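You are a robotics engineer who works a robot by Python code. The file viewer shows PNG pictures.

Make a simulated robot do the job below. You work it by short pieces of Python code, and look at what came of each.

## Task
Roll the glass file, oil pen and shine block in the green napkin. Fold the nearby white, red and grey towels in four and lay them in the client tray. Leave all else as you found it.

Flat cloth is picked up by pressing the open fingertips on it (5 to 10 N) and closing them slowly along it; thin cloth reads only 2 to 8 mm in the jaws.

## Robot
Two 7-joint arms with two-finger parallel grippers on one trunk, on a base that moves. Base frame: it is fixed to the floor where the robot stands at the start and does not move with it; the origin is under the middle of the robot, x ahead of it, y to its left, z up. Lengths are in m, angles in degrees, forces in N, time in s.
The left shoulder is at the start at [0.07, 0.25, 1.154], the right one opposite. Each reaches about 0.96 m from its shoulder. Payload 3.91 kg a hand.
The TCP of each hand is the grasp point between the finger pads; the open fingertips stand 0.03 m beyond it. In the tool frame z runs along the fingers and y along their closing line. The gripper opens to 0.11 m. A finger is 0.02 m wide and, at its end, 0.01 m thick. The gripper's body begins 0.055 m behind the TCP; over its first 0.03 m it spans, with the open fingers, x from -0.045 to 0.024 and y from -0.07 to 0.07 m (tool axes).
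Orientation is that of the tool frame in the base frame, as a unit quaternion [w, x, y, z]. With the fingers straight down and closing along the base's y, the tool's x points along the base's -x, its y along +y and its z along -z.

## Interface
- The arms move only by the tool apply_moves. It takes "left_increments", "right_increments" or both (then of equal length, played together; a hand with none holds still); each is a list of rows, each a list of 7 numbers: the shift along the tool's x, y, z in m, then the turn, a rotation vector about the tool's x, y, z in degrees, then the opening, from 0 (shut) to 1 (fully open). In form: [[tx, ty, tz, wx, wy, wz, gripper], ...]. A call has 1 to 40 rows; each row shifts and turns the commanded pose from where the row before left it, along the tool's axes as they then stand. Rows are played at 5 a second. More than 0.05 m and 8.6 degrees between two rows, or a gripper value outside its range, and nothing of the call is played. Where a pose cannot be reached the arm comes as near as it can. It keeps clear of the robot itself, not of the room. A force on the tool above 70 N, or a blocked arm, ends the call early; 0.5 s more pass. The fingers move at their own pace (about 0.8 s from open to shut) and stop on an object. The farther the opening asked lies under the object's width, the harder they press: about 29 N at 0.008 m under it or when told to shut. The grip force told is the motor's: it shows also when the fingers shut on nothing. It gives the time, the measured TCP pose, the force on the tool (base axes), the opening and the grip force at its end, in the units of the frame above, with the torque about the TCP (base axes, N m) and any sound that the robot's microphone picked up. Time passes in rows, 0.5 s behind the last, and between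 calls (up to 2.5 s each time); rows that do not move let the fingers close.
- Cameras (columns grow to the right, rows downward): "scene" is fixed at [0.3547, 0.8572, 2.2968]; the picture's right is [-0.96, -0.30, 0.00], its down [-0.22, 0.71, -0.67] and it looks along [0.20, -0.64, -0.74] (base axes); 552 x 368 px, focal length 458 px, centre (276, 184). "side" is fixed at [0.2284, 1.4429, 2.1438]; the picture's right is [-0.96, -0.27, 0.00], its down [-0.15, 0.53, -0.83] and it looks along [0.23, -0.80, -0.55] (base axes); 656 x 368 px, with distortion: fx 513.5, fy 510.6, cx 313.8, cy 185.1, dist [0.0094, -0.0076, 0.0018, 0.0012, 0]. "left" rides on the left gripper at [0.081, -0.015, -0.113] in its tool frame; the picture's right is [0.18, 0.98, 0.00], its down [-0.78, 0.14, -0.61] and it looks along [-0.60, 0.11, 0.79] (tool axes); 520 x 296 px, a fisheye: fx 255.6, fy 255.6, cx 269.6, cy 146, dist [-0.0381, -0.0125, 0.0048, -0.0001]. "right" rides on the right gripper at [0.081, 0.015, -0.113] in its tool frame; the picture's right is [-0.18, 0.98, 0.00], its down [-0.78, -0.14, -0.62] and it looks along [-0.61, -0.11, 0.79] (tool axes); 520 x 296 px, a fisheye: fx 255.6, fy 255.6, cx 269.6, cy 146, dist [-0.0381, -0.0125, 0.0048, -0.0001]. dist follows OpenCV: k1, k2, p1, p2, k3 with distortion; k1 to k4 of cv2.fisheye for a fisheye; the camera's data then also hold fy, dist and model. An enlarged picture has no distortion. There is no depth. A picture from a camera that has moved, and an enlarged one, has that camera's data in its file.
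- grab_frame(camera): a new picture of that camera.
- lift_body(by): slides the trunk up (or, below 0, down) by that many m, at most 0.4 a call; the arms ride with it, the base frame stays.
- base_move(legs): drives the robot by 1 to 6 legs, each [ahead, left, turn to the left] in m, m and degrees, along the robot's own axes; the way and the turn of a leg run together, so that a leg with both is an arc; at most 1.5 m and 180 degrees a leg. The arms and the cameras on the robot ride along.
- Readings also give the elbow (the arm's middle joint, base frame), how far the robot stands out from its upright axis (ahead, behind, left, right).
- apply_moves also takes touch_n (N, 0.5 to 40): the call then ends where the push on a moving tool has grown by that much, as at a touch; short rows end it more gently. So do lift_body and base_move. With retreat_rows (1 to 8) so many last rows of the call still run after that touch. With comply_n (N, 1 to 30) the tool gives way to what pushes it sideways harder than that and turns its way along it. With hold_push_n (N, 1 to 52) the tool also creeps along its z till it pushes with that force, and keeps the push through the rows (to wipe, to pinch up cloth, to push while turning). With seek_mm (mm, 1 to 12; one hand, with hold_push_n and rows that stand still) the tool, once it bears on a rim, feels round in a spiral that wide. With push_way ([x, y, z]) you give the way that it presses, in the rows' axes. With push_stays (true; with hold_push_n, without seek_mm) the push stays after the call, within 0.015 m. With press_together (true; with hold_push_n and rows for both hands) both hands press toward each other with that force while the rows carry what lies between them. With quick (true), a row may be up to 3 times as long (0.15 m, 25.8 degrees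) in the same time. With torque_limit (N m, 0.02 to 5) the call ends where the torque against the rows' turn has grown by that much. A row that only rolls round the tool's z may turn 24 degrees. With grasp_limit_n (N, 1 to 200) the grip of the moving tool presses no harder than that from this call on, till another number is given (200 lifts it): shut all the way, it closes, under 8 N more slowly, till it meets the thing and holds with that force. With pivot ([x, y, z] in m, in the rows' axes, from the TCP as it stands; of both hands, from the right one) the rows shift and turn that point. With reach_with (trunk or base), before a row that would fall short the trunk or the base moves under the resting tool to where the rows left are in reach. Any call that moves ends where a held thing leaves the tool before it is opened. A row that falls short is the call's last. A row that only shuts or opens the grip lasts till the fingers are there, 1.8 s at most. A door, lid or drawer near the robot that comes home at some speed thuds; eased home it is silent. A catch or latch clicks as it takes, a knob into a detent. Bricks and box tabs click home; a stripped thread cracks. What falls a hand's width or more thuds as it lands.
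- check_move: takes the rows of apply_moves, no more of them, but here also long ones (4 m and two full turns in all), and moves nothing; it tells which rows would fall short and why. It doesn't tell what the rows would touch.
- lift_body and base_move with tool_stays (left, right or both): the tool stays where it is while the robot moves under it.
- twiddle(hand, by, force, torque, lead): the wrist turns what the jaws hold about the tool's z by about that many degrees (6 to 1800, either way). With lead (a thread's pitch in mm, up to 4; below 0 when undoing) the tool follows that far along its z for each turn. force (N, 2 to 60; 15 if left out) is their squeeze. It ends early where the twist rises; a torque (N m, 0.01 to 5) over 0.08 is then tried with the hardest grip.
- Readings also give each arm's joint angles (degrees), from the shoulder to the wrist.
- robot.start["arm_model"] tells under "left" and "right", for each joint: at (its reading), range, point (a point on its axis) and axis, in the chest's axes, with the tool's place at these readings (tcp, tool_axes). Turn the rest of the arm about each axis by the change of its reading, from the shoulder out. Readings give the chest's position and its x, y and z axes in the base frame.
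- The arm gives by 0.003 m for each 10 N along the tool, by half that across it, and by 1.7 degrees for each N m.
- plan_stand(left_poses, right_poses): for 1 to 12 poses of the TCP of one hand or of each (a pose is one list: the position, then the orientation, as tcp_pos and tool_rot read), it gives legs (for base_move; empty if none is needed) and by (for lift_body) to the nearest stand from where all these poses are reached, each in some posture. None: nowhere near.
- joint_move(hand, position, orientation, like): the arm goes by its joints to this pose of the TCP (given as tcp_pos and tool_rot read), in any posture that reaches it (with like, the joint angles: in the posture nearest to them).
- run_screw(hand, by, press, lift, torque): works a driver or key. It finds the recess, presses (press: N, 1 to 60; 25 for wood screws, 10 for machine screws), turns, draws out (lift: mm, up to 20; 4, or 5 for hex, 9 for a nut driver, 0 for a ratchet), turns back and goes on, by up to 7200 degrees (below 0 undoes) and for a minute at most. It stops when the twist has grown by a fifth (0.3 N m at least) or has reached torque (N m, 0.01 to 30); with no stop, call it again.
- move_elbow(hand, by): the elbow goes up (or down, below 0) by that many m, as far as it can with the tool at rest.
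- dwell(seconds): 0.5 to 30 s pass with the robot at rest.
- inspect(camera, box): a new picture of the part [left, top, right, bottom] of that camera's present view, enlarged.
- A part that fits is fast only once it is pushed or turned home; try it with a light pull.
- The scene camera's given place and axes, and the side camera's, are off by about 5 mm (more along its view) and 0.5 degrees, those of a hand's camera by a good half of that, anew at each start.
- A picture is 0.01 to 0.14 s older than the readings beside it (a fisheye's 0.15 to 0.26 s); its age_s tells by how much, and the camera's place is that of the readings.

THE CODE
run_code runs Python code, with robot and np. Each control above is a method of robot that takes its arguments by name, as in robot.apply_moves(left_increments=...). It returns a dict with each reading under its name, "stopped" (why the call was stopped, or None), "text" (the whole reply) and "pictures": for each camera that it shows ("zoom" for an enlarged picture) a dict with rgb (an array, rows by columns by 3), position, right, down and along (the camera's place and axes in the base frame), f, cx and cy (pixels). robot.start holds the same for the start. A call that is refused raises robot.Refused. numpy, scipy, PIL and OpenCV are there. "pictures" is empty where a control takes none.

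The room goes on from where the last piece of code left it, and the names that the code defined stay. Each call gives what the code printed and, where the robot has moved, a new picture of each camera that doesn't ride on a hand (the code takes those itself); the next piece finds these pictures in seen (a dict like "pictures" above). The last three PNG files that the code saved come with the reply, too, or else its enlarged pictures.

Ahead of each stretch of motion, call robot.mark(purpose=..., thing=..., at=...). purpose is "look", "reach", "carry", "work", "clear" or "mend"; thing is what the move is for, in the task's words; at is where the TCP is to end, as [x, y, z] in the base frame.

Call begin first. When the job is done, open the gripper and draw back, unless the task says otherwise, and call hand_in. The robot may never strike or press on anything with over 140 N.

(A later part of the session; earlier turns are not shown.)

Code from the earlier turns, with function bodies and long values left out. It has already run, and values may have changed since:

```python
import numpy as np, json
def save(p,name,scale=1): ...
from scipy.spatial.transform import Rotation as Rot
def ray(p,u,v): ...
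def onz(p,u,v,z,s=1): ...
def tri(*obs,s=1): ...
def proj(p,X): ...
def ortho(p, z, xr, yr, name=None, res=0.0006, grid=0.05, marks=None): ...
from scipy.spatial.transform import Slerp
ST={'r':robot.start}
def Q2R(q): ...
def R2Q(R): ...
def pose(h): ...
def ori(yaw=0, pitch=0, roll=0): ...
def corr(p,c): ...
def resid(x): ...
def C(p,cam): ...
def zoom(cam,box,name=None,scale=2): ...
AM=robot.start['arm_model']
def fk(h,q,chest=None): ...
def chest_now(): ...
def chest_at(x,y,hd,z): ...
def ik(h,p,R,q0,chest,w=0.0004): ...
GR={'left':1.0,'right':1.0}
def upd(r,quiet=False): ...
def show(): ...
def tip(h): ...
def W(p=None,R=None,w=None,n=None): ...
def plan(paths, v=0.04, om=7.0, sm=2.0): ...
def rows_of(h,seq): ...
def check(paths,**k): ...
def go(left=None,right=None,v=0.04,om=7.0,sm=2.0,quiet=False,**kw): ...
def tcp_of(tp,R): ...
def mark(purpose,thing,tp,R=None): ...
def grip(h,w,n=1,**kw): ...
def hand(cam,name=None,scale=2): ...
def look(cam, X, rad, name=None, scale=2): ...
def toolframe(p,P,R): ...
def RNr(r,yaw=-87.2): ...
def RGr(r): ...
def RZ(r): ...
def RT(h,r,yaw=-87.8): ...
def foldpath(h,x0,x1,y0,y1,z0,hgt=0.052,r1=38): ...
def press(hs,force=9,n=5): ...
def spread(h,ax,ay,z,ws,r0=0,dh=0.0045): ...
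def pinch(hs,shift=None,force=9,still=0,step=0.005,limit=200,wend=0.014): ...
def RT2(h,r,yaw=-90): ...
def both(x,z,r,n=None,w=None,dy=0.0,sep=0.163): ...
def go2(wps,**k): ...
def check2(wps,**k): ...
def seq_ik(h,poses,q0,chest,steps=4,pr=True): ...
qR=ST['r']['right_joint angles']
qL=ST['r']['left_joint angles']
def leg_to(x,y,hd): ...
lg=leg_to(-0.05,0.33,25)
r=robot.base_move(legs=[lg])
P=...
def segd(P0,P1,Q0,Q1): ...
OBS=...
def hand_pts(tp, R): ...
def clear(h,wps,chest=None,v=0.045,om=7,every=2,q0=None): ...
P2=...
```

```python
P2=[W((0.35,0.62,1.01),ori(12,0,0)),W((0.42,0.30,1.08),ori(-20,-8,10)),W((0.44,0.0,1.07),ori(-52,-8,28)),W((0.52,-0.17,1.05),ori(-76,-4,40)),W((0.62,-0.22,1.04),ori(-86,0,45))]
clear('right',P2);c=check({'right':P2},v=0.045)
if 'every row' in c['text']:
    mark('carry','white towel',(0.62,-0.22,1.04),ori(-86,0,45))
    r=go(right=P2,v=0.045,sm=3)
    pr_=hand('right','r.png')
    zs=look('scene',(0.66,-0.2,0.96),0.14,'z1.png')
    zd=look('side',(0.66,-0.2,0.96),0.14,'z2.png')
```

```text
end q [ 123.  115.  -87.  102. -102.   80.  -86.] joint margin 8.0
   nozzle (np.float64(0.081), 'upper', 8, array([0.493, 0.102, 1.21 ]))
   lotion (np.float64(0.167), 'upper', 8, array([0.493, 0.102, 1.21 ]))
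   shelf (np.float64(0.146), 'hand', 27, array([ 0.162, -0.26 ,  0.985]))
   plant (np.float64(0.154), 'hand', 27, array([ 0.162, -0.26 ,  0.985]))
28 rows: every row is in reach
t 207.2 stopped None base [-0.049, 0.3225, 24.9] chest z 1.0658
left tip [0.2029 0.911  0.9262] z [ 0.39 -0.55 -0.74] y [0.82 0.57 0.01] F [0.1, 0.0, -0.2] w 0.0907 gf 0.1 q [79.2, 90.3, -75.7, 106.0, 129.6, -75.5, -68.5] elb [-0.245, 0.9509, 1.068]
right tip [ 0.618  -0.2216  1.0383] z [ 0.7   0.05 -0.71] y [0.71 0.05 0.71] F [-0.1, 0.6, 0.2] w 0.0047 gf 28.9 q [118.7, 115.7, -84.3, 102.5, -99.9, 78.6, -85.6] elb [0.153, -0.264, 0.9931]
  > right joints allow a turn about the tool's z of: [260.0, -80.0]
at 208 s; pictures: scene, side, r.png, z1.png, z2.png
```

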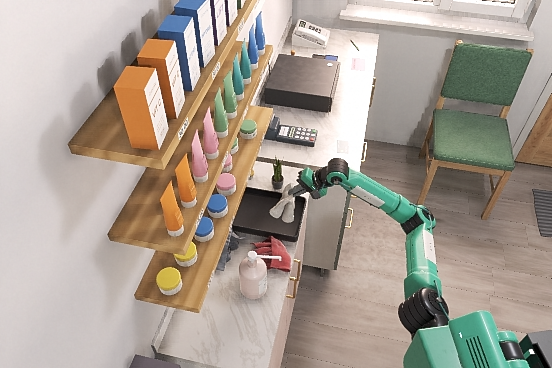

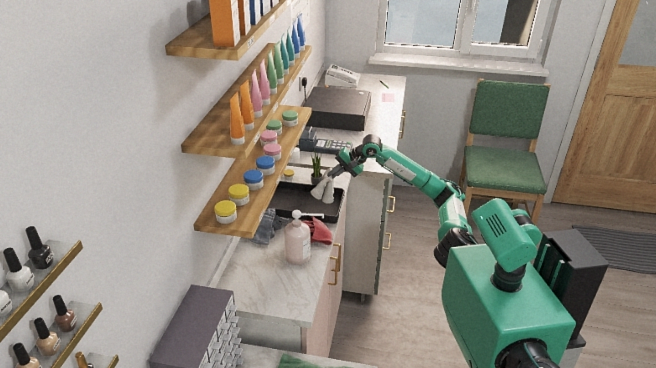

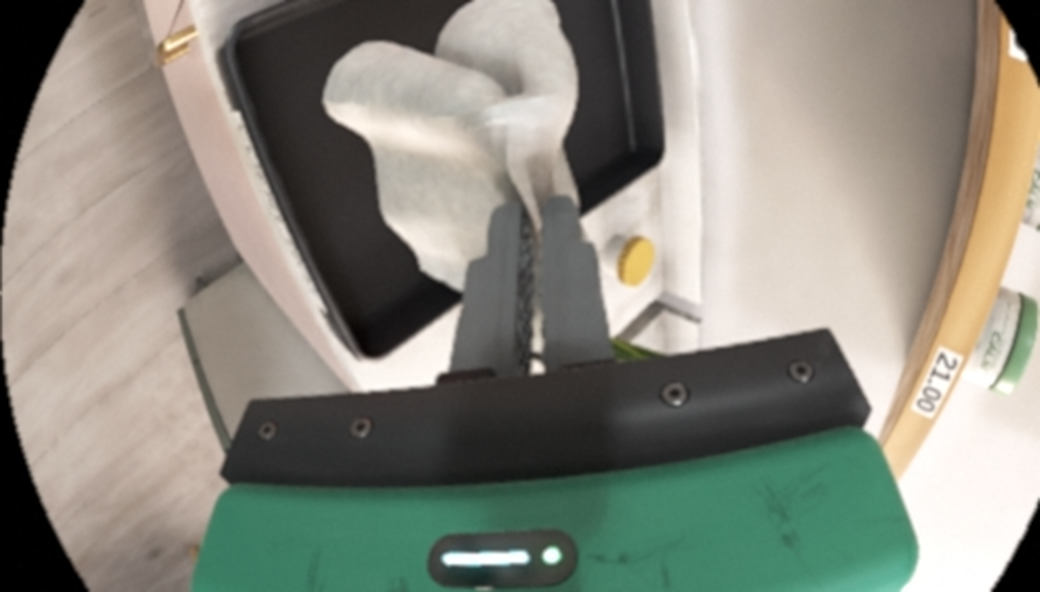

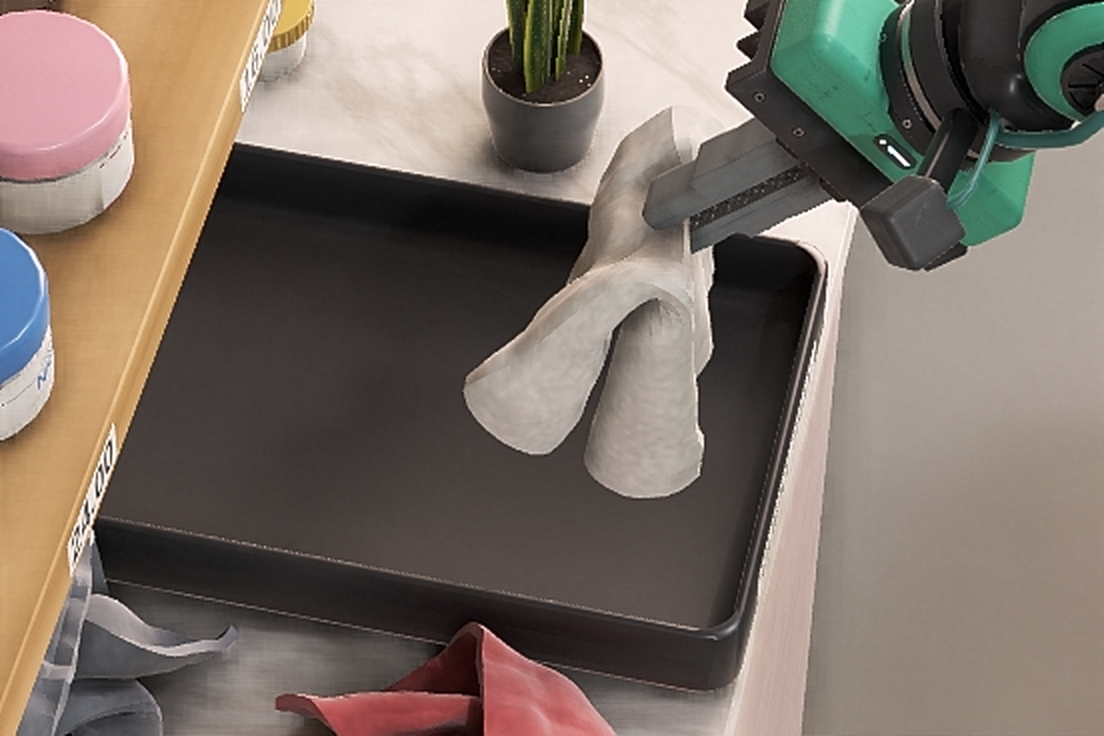

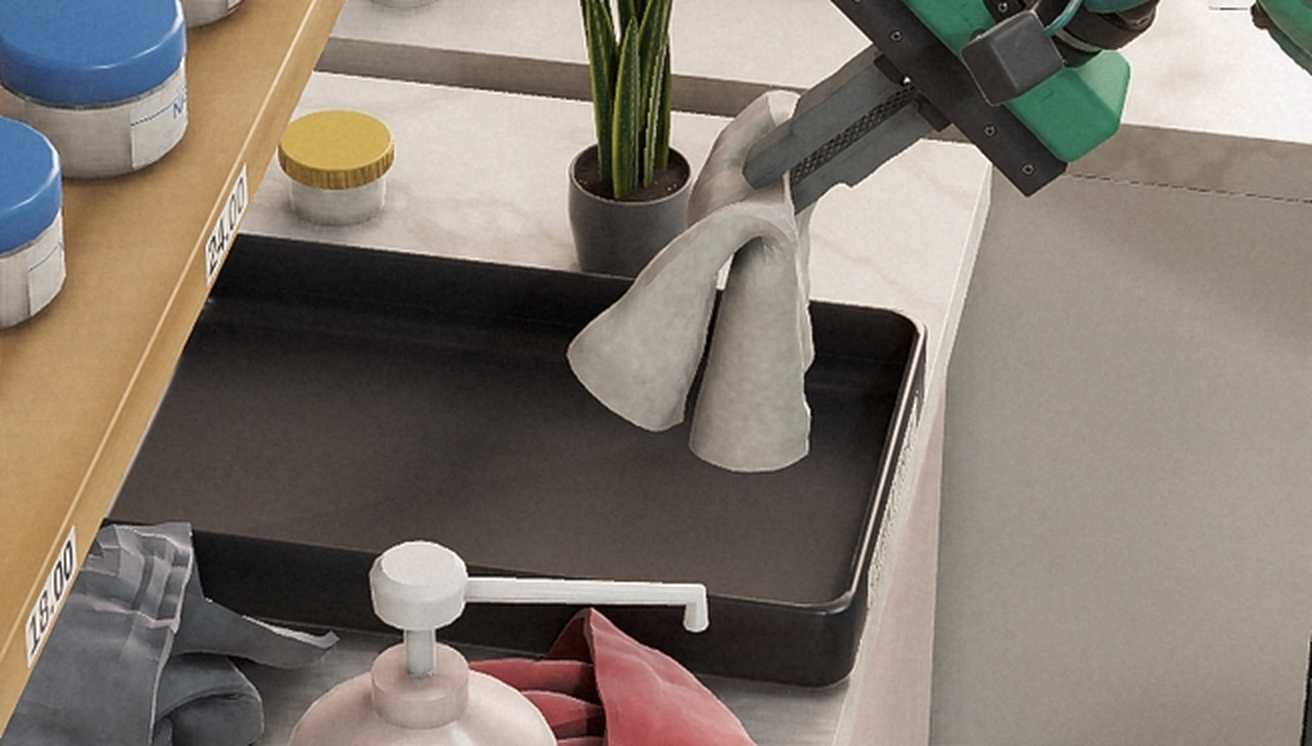

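```python
ortho(pr_,0.917,(0.52,0.95),(-0.42,-0.05),'ro.png',res=0.0006)
zr=look('right',(0.86,-0.24,0.9),0.10,'z1.png')
zr2=look('right',(0.78,-0.02,0.9),0.13,'z2.png')
for u,v in ((222,50),(368,358),(662,160)): print(onz(pr_,u,v,0.917,2))
print(onz(zs,742,632,0.919,2),onz(zs,826,262,0.919,2),onz(zs,100,518,0.919,2),onz(zs,235,143,0.919,2))
print(tri((zs,465,385),(zd,568,352),s=2),tri((zs,640,497),(zd,750,470),s=2))
```

```text
Traceback (most recent call last):
  File "code96", line 3, in <module>
    zr2=look('right',(0.78,-0.02,0.9),0.13,'z2.png')
  File "code13", line 77, in look
    return zoom(cam,box,name,scale)
  File "code11", line 4, in zoom
    z=robot.inspect(camera=cam,box=box)['pictures']['zoom']
      ~~~~~~~~~~~~~^^^^^^^^^^^^^^^^^^^^
Refused: the box must be [left, top, right, bottom]
at 208 s; pictures: ro.png, z1.png
```

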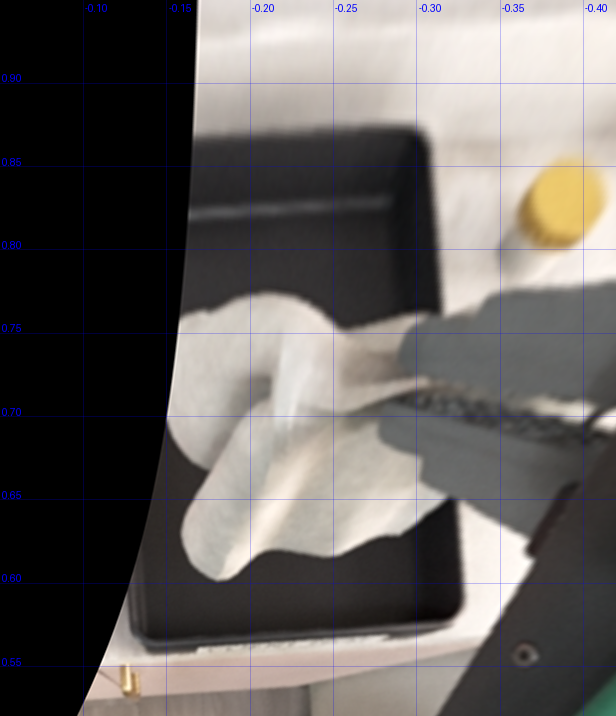

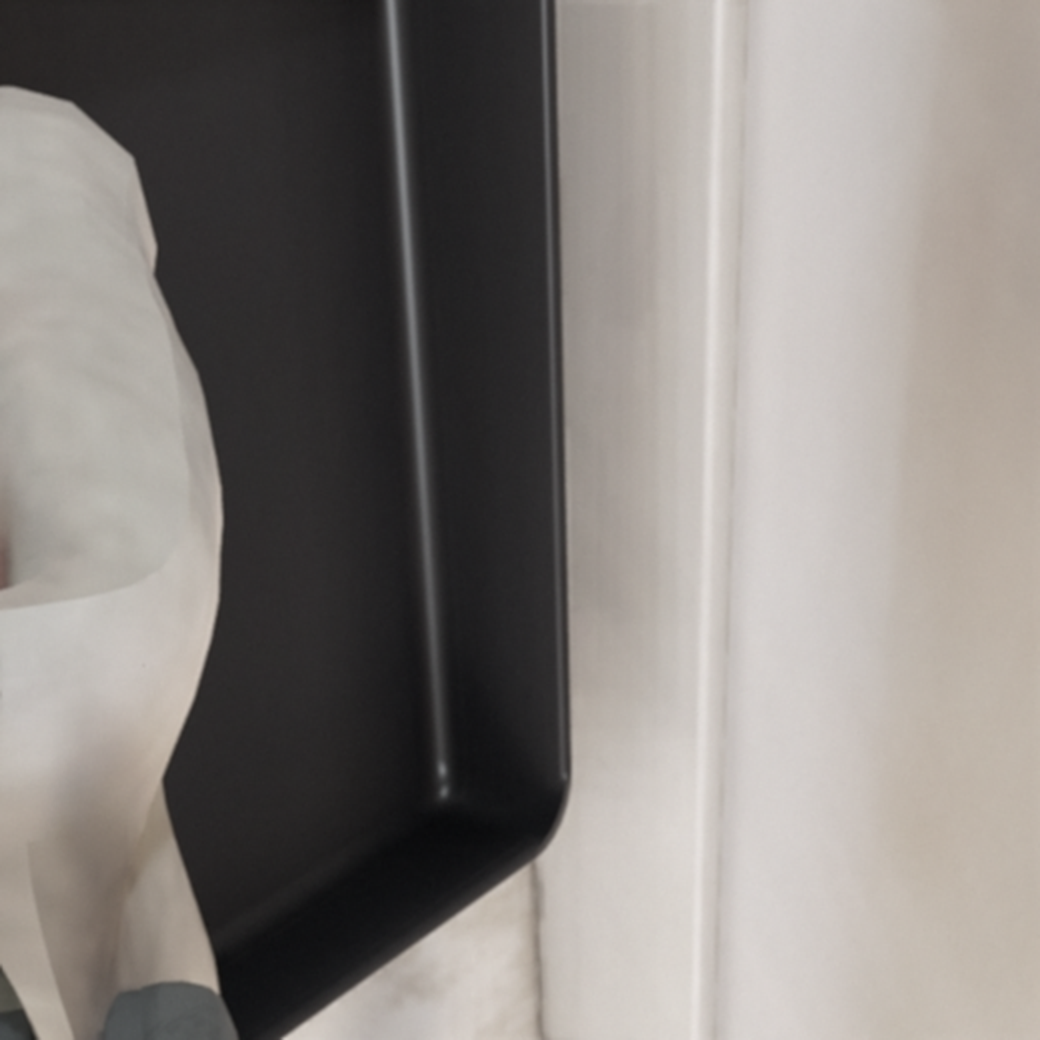

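```python
def yT(x,off): return -0.229+(x-0.58)*0.075+off
o=-0.030
P=[W((0.72,yT(0.72,o),1.02),ori(-86,0,52),n=3),W((0.835,yT(0.835,o),0.998),ori(-86,0,55),n=4),W((0.842,yT(0.842,o),0.978),ori(-86,0,54),n=2),W((0.815,yT(0.815,o),0.958),ori(-86,0,52),n=2.5),W((0.785,yT(0.785,o),0.928),ori(-86,0,48),n=2.5),W((0.757,yT(0.757,o),0.904),ori(-86,0,45),n=2.5)]
clear('right',P,every=1);c=check({'right':P})
if 'every row' in c['text']:
    mark('carry','white towel',P[-1]['p'],P[-1]['R'])
    r=go(right=P,sm=1.5)
    pr_=hand('right','r.png')
    zs=look('scene',(0.76,-0.22,0.90),0.11,'z1.png')
    zd=look('side',(0.76,-0.22,0.90),0.11,'z2.png')
```

```text
end q [ 112.  102. -106.   80.  -95.   49.  -91.] joint margin 32.0
   nozzle (np.float64(0.191), 'hand', 0, array([ 0.157, -0.266,  0.995]))
   lotion (np.float64(0.187), 'hand', 14, array([ 0.256, -0.25 ,  1.044]))
   shelf (np.float64(0.047), 'hand', 7, array([ 0.282, -0.24 ,  1.057]))
   plant (np.float64(0.057), 'hand', 18, array([ 0.232, -0.257,  1.035]))
19 rows: every row is in reach
t 212.9 stopped None base [-0.049, 0.3225, 24.9] chest z 1.0648
left tip [0.2032 0.9108 0.9262] z [ 0.39 -0.55 -0.74] y [0.82 0.57 0.01] F [0.3, -0.2, 0.2] w 0.0907 gf 0.1 q [79.3, 90.4, -75.6, 106.0, 129.6, -75.6, -68.4] elb [-0.2449, 0.9509, 1.067]
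right tip [ 0.7575 -0.2461  0.9046] z [ 0.71  0.05 -0.7 ] y [0.7  0.05 0.71] F [0.2, 0.3, 0.6] w 0.0046 gf 28.7 q [112.9, 102.9, -106.7, 80.3, -95.2, 49.4, -91.1] elb [0.2309, -0.2558, 1.0319]
  > right joints allow a turn about the tool's z of: [260.0, -80.0]
at 213 s; pictures: scene, side, r.png, z1.png, z2.png
```

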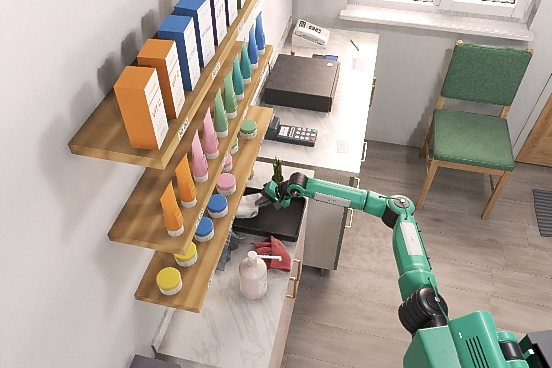

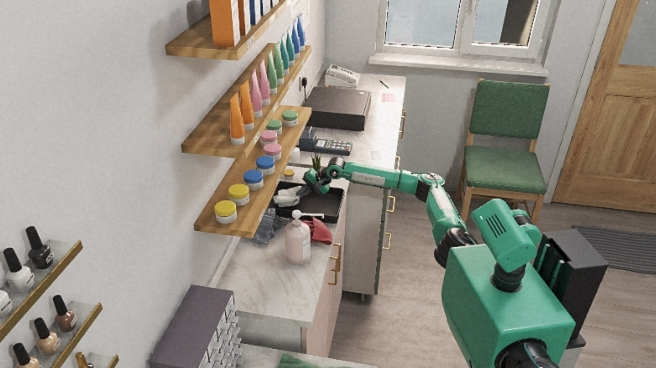

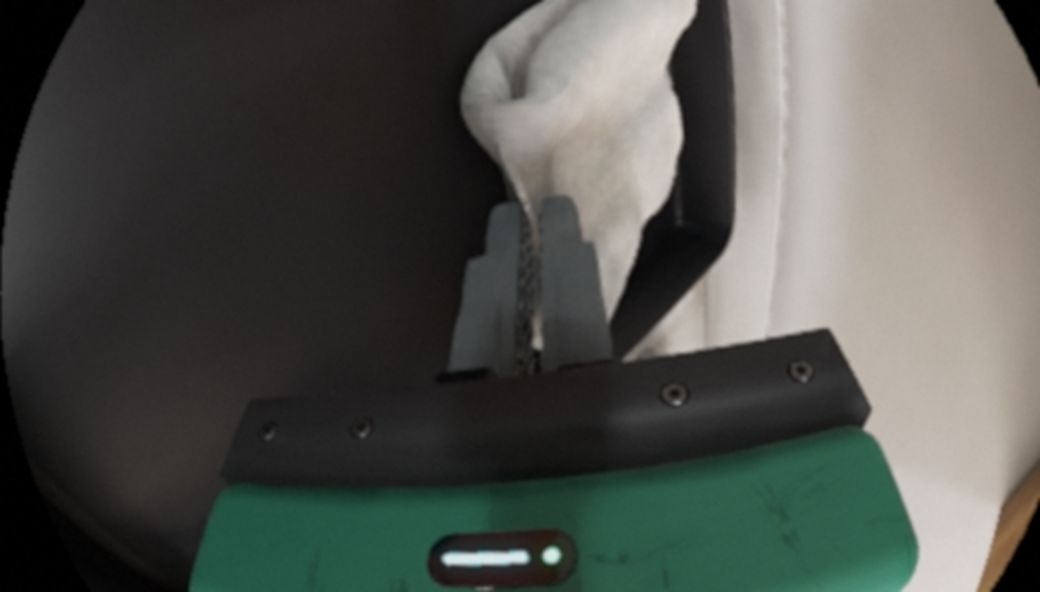

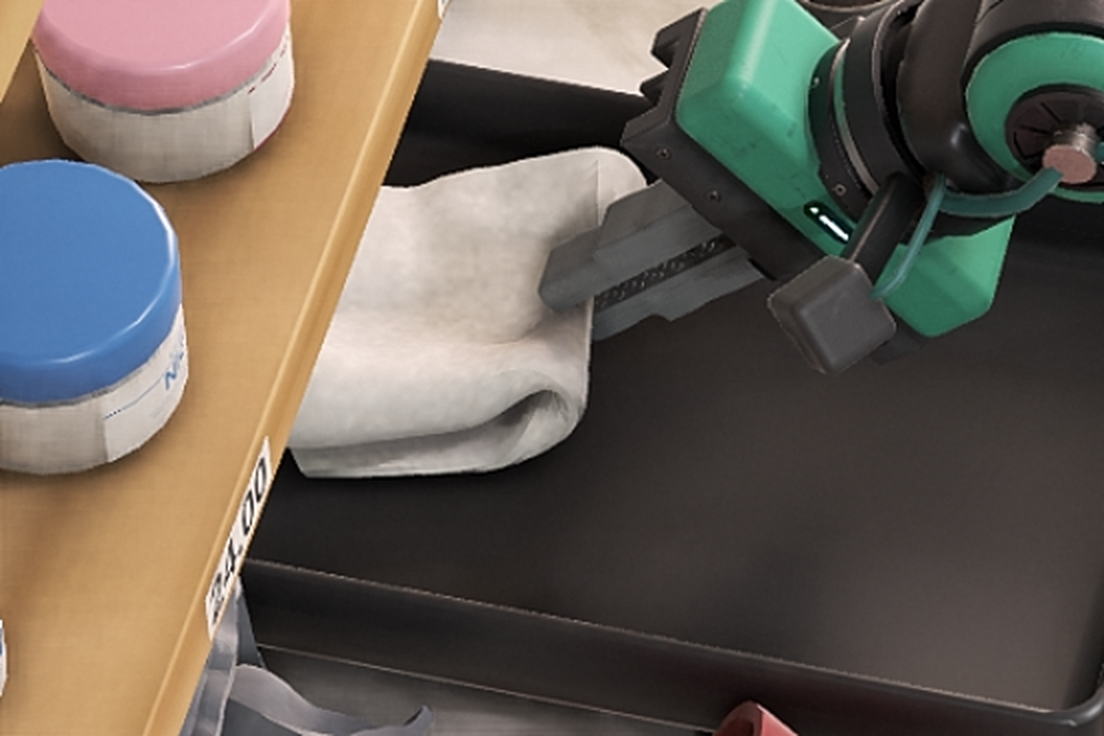

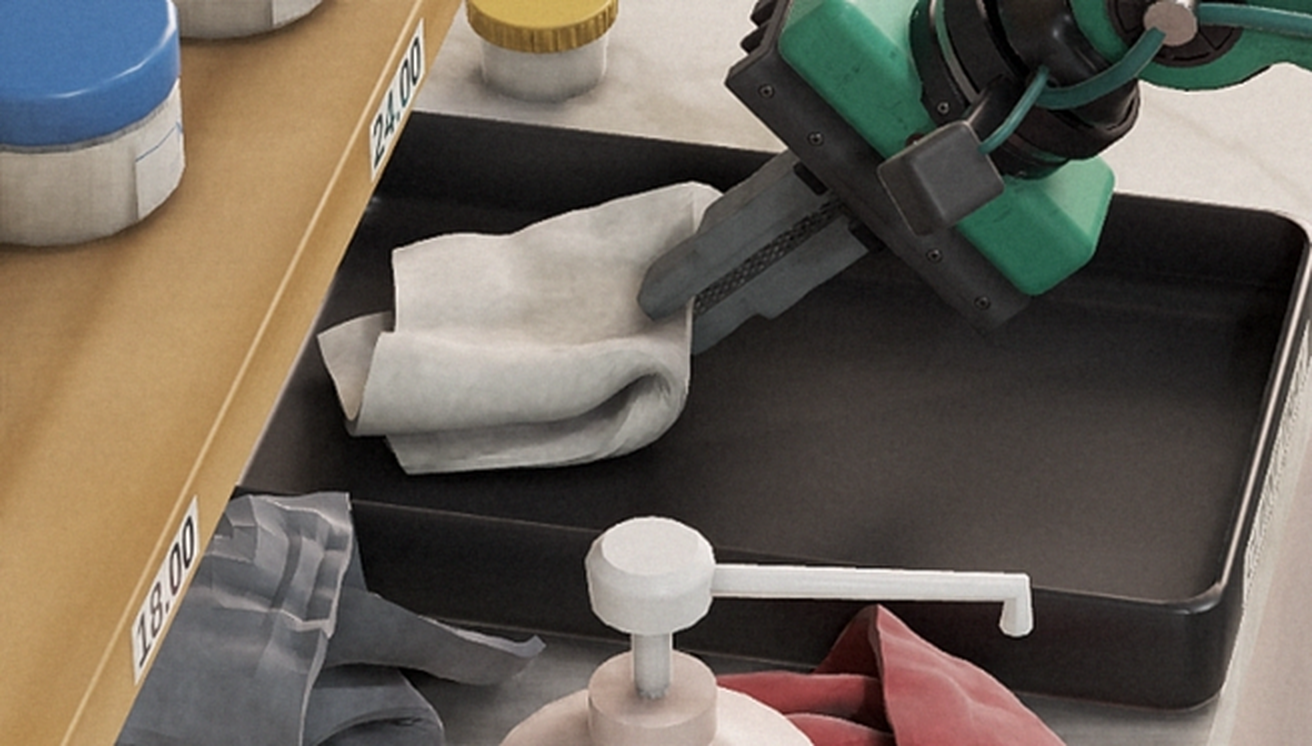

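```python
t0=tip('right')
P=[W(t0+[0,0,0.001],None,0.022,2.5),W(t0+[-0.035,-0.002,0.016],None,0.024,2),W((0.69,-0.22,0.97),ori(-86,0,35),0.03,3)]
mark('clear','white towel',P[-1]['p'],P[-1]['R'])
r=go(right=P,sm=1.2)
pr_=hand('right','r.png')
zr=look('right',(0.80,-0.235,0.895),0.08,'z1.png')
zd=look('side',(0.80,-0.23,0.90),0.07,'z2.png')
```

```text
t 215.6 stopped None base [-0.049, 0.3225, 24.9] chest z 1.0643
left tip [0.2033 0.9109 0.9262] z [ 0.39 -0.55 -0.74] y [0.82 0.57 0.01] F [0.1, -0.1, 0.3] w 0.0907 gf 0.1 q [79.4, 90.4, -75.6, 106.0, 129.6, -75.6, -68.3] elb [-0.2451, 0.9511, 1.066]
right tip [ 0.6903 -0.2192  0.9709] z [ 0.57  0.04 -0.82] y [0.82 0.05 0.57] F [0.0, 0.2, 0.1] w 0.03 gf 0.0 q [112.4, 105.4, -92.0, 89.6, -98.8, 74.6, -85.5] elb [0.214, -0.2599, 1.0309]
  > right joints allow a turn about the tool's z of: [260.0, -80.0]
at 216 s; pictures: scene, side, r.png, z1.png, z2.png
```

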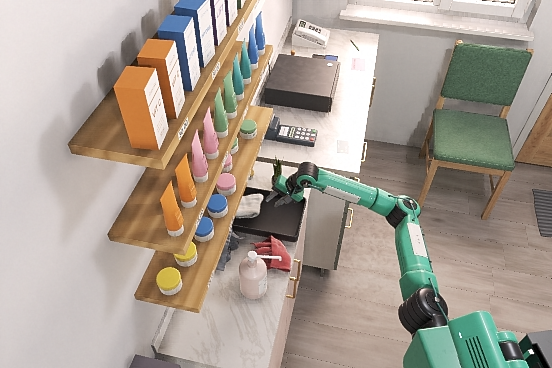

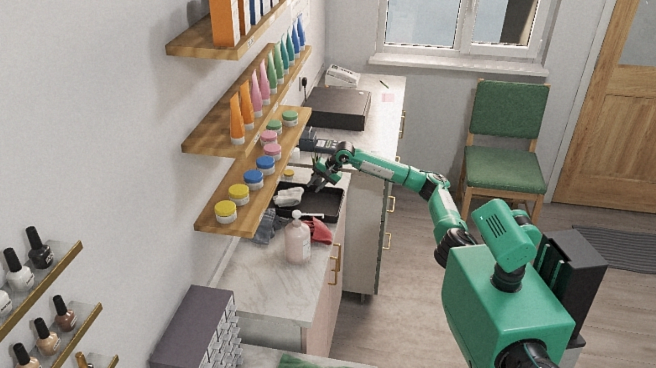

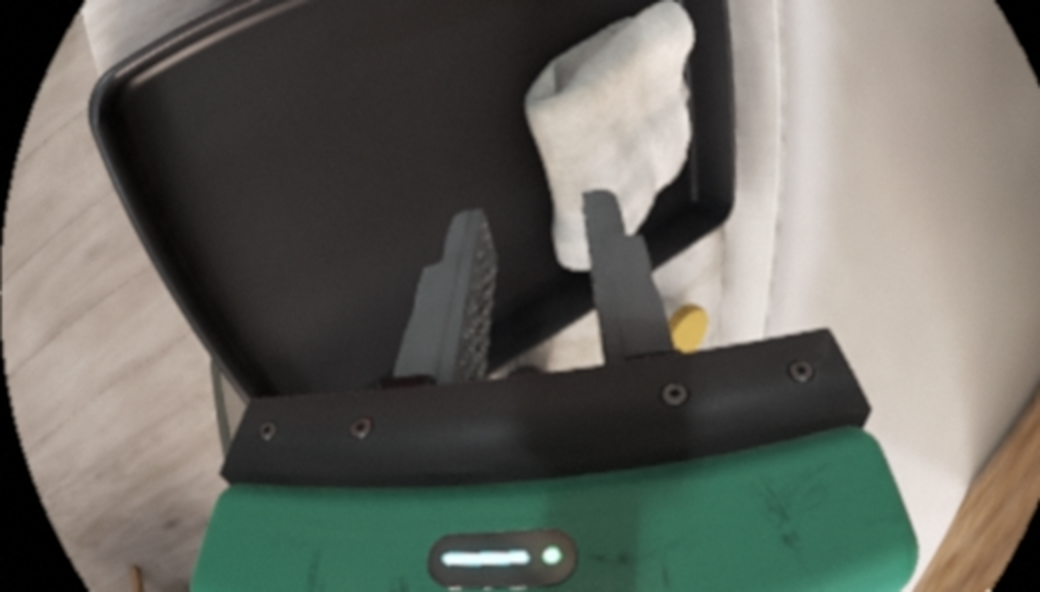

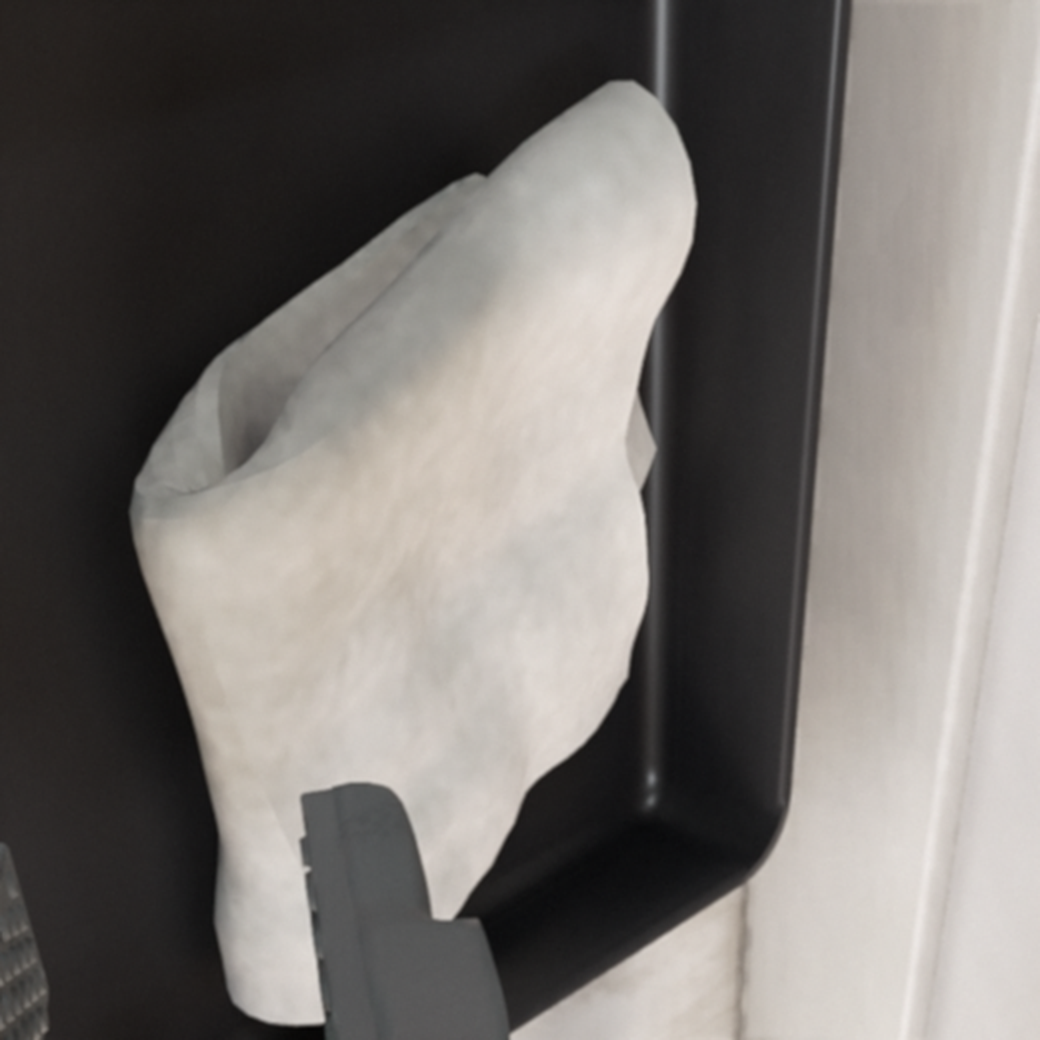

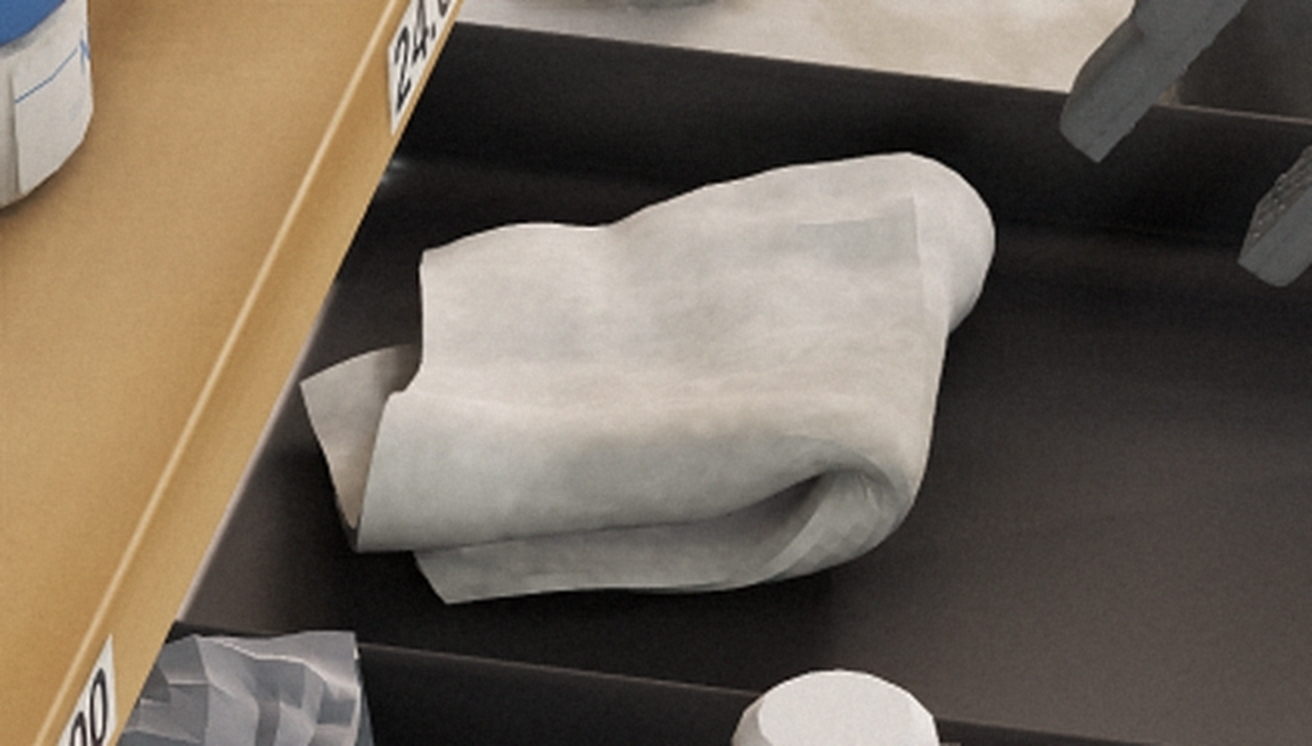

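```python
print('2nd corner',tri((zd,302,383),(zr,655,445),s=2))
print('top corner',tri((zd,422,258),(zr,628,678),s=2),tri((zd,422,258),(zr,528,790),s=2))
print('low fold end',tri((zd,448,602),(zr,478,175),s=2))
print('up fold end',tri((zd,360,548),(zr,625,80),s=2),tri((zd,390,395),(zr,695,200),s=2))
print('centre',tri((zd,918,440),(zr,135,515),s=2))
zs=look('scene',(0.79,-0.23,0.90),0.07,'z2.png')
ortho(zr,0.905,(0.70,0.90),(-0.33,-0.13),'ro.png',res=0.0003)
```

```text
2nd corner (array([ 0.8702, -0.2264,  0.8845]), [0.0043, 0.0043])
top corner (array([ 0.8623, -0.2718,  0.886 ]), [0.0031, 0.0031]) (array([ 0.8771, -0.3167,  0.8484]), [0.0077, 0.0077])
low fold end (array([ 0.8224, -0.1718,  0.8828]), [0.0028, 0.0028])
up fold end (array([ 0.8357, -0.1609,  0.9009]), [0.002, 0.002]) (array([ 0.8338, -0.178 ,  0.9211]), [0.0048, 0.0048])
centre (array([ 0.7344, -0.2   ,  0.9139]), [0.0082, 0.0082])
at 216 s; pictures: z2.png, ro.png
```

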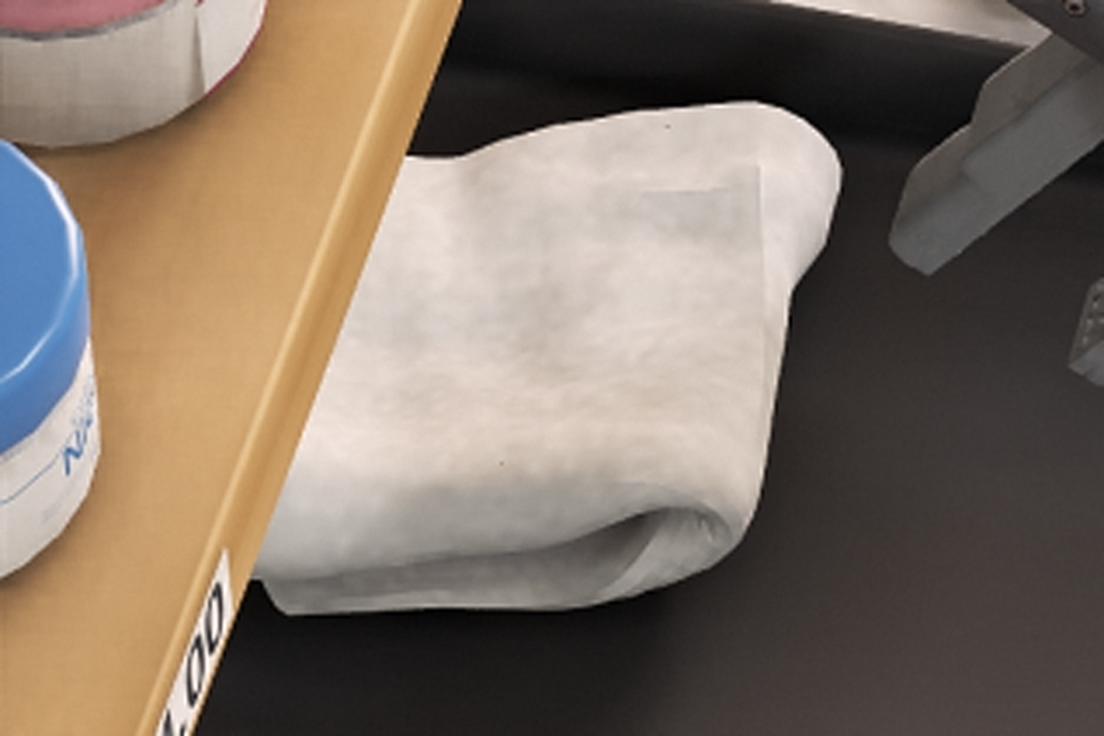

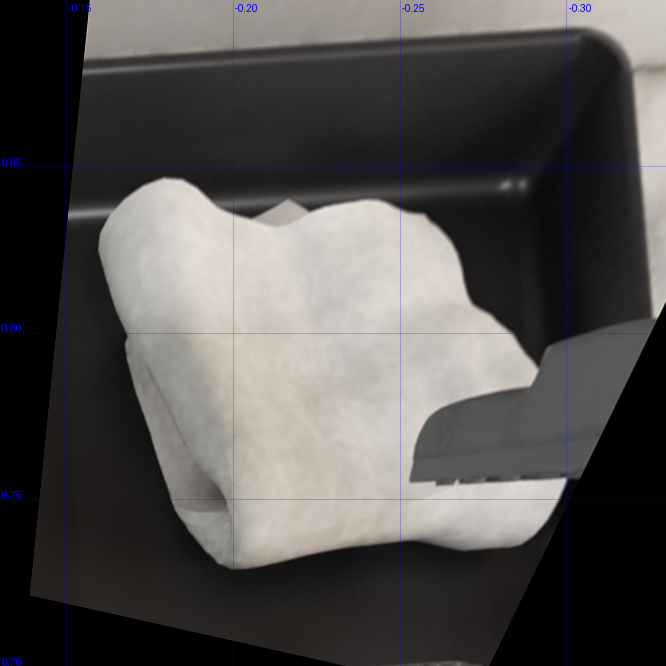

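```python
P=[W((0.665,-0.17,0.995),ori(-65,0,18),0.04),W((0.645,-0.085,1.0),ori(-30,0,4),0.06)]
clear('right',P,every=1);c=check({'right':P})
if 'every row' in c['text']:
    mark('reach','red towel',P[-1]['p'],P[-1]['R'])
    r=go(right=P,om=7.5)
    pr_=hand('right','r.png')
    zr=look('right',(0.665,-0.045,0.90),0.085,'z1.png')
    zs=look('scene',(0.665,-0.045,0.90),0.07,'z2.png')
```

```text
end q [ 111.   88.  -89.   87.  -88.  109. -125.] joint margin 6.0
   nozzle (np.float64(0.086), 'hand', 11, array([ 0.318, -0.222,  1.077]))
   lotion (np.float64(0.114), 'hand', 11, array([ 0.318, -0.222,  1.077]))
   shelf (np.float64(0.039), 'hand', 9, array([ 0.309, -0.227,  1.073]))
   plant (np.float64(0.101), 'hand', 0, array([ 0.219, -0.261,  1.032]))
12 rows: every row is in reach
t 218.2 stopped None base [-0.049, 0.3225, 24.9] chest z 1.0643
left tip [0.2031 0.911  0.9261] z [ 0.39 -0.55 -0.74] y [0.82 0.57 0.01] F [0.4, -0.2, 0.3] w 0.0907 gf 0.0 q [79.4, 90.4, -75.5, 106.1, 129.6, -75.6, -68.3] elb [-0.2459, 0.95, 1.0668]
right tip [ 0.6449 -0.0859  0.9998] z [ 0.04  0.06 -1.  ] y [0.5  0.86 0.07] F [0.1, 0.0, -0.3] w 0.059 gf 0.1 q [107.3, 88.5, -84.2, 87.8, -88.3, 109.6, -124.8] elb [0.3161, -0.221, 1.0761]
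  > right joints allow a turn about the tool's z of: [290.0, -40.0]
at 218 s; pictures: scene, side, r.png, z1.png, z2.png
```

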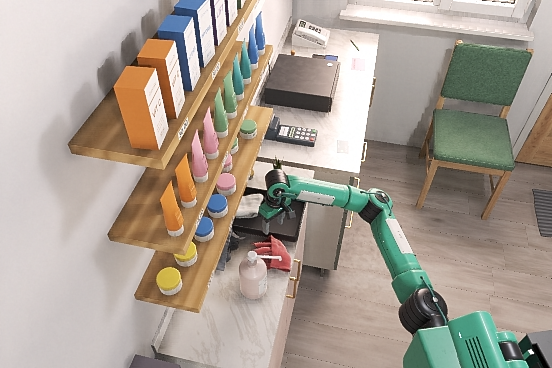

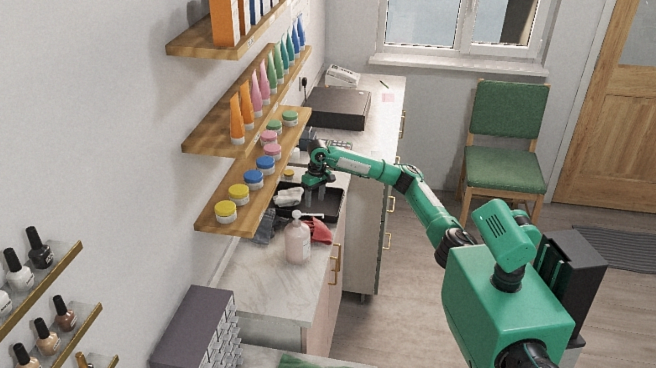

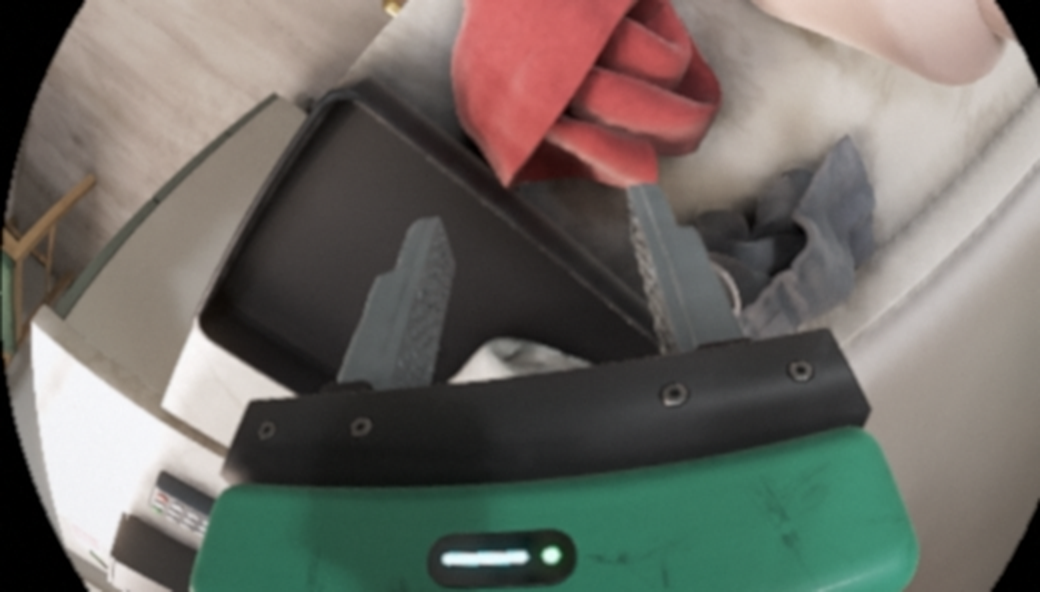

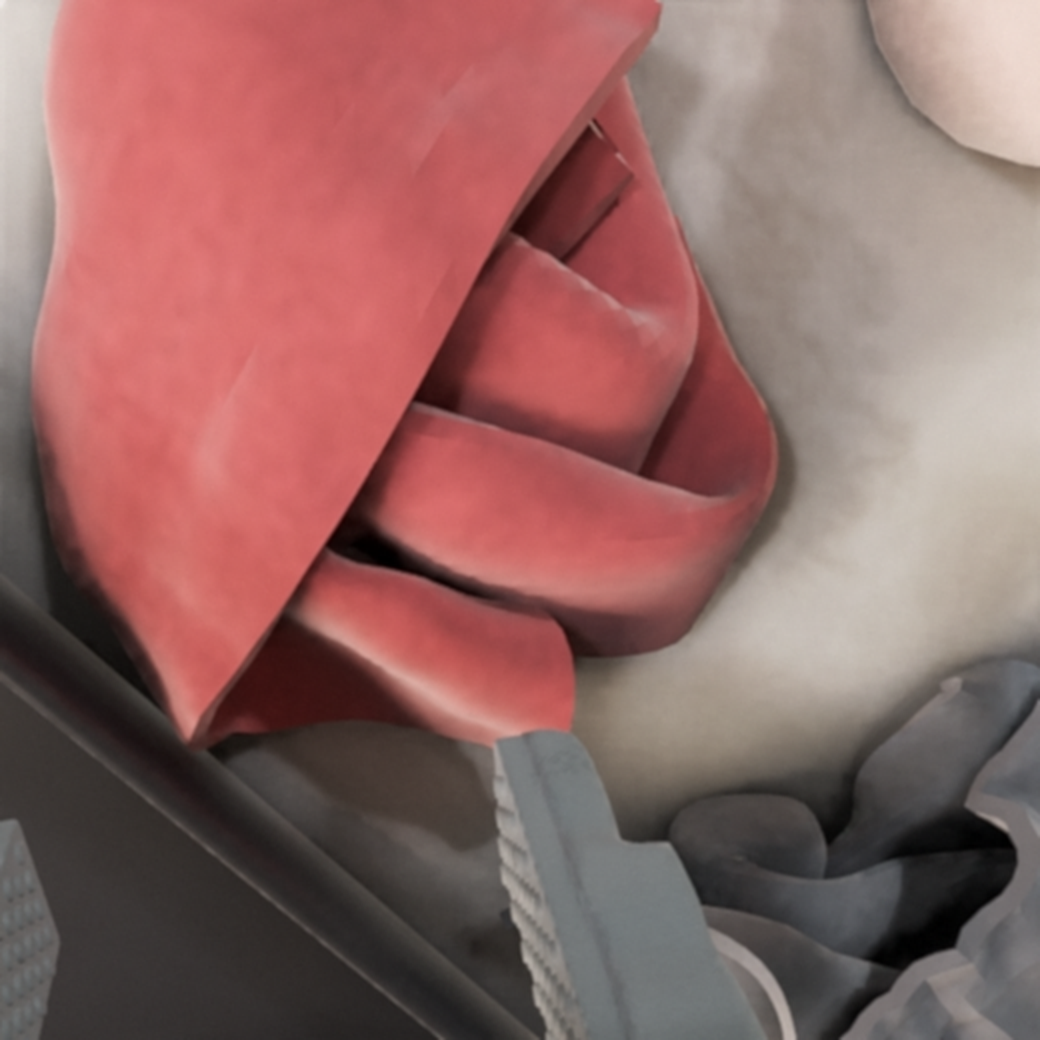

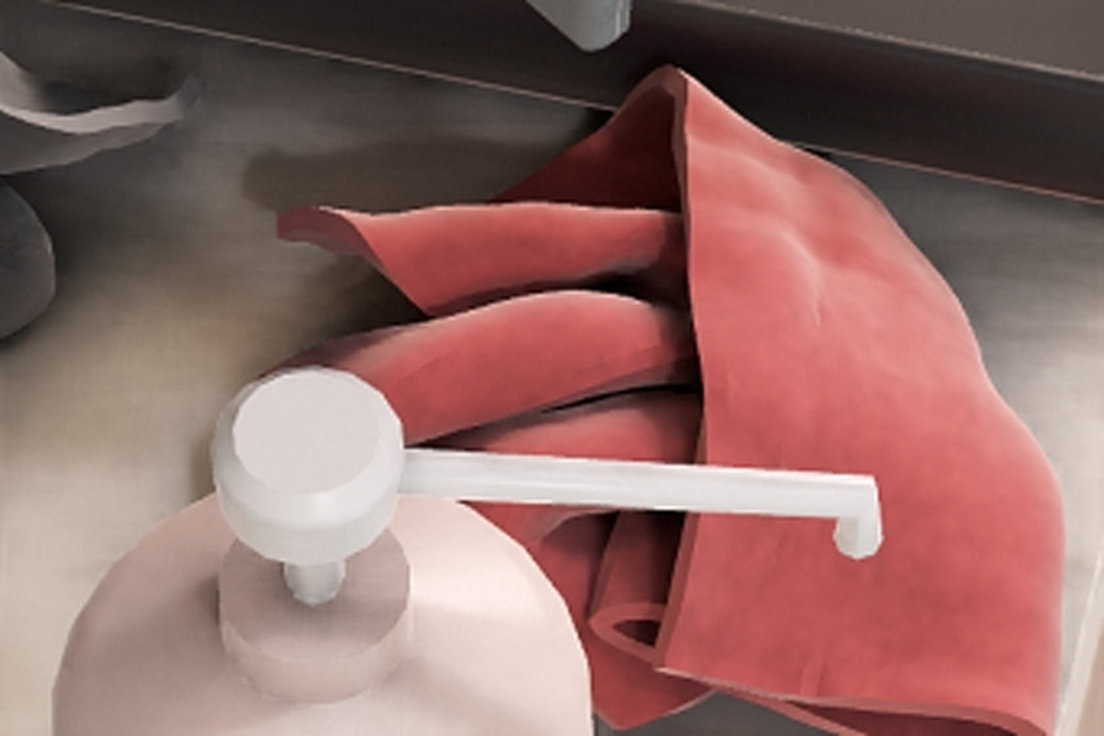

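```python
r=robot.apply_moves(right_increments=[[0,0,0,0,0,0,0.028/0.11]]);GR['right']=0.028/0.11;upd(r,True)
X=(0.712,-0.072,0.91)
zr=look('right',X,0.04,'z1.png')
zs=look('scene',X,0.04,'z2.png')
zd=look('side',X,0.04,'z3.png')
```

```text
at 219 s; pictures: scene, side, z1.png, z2.png, z3.png
```

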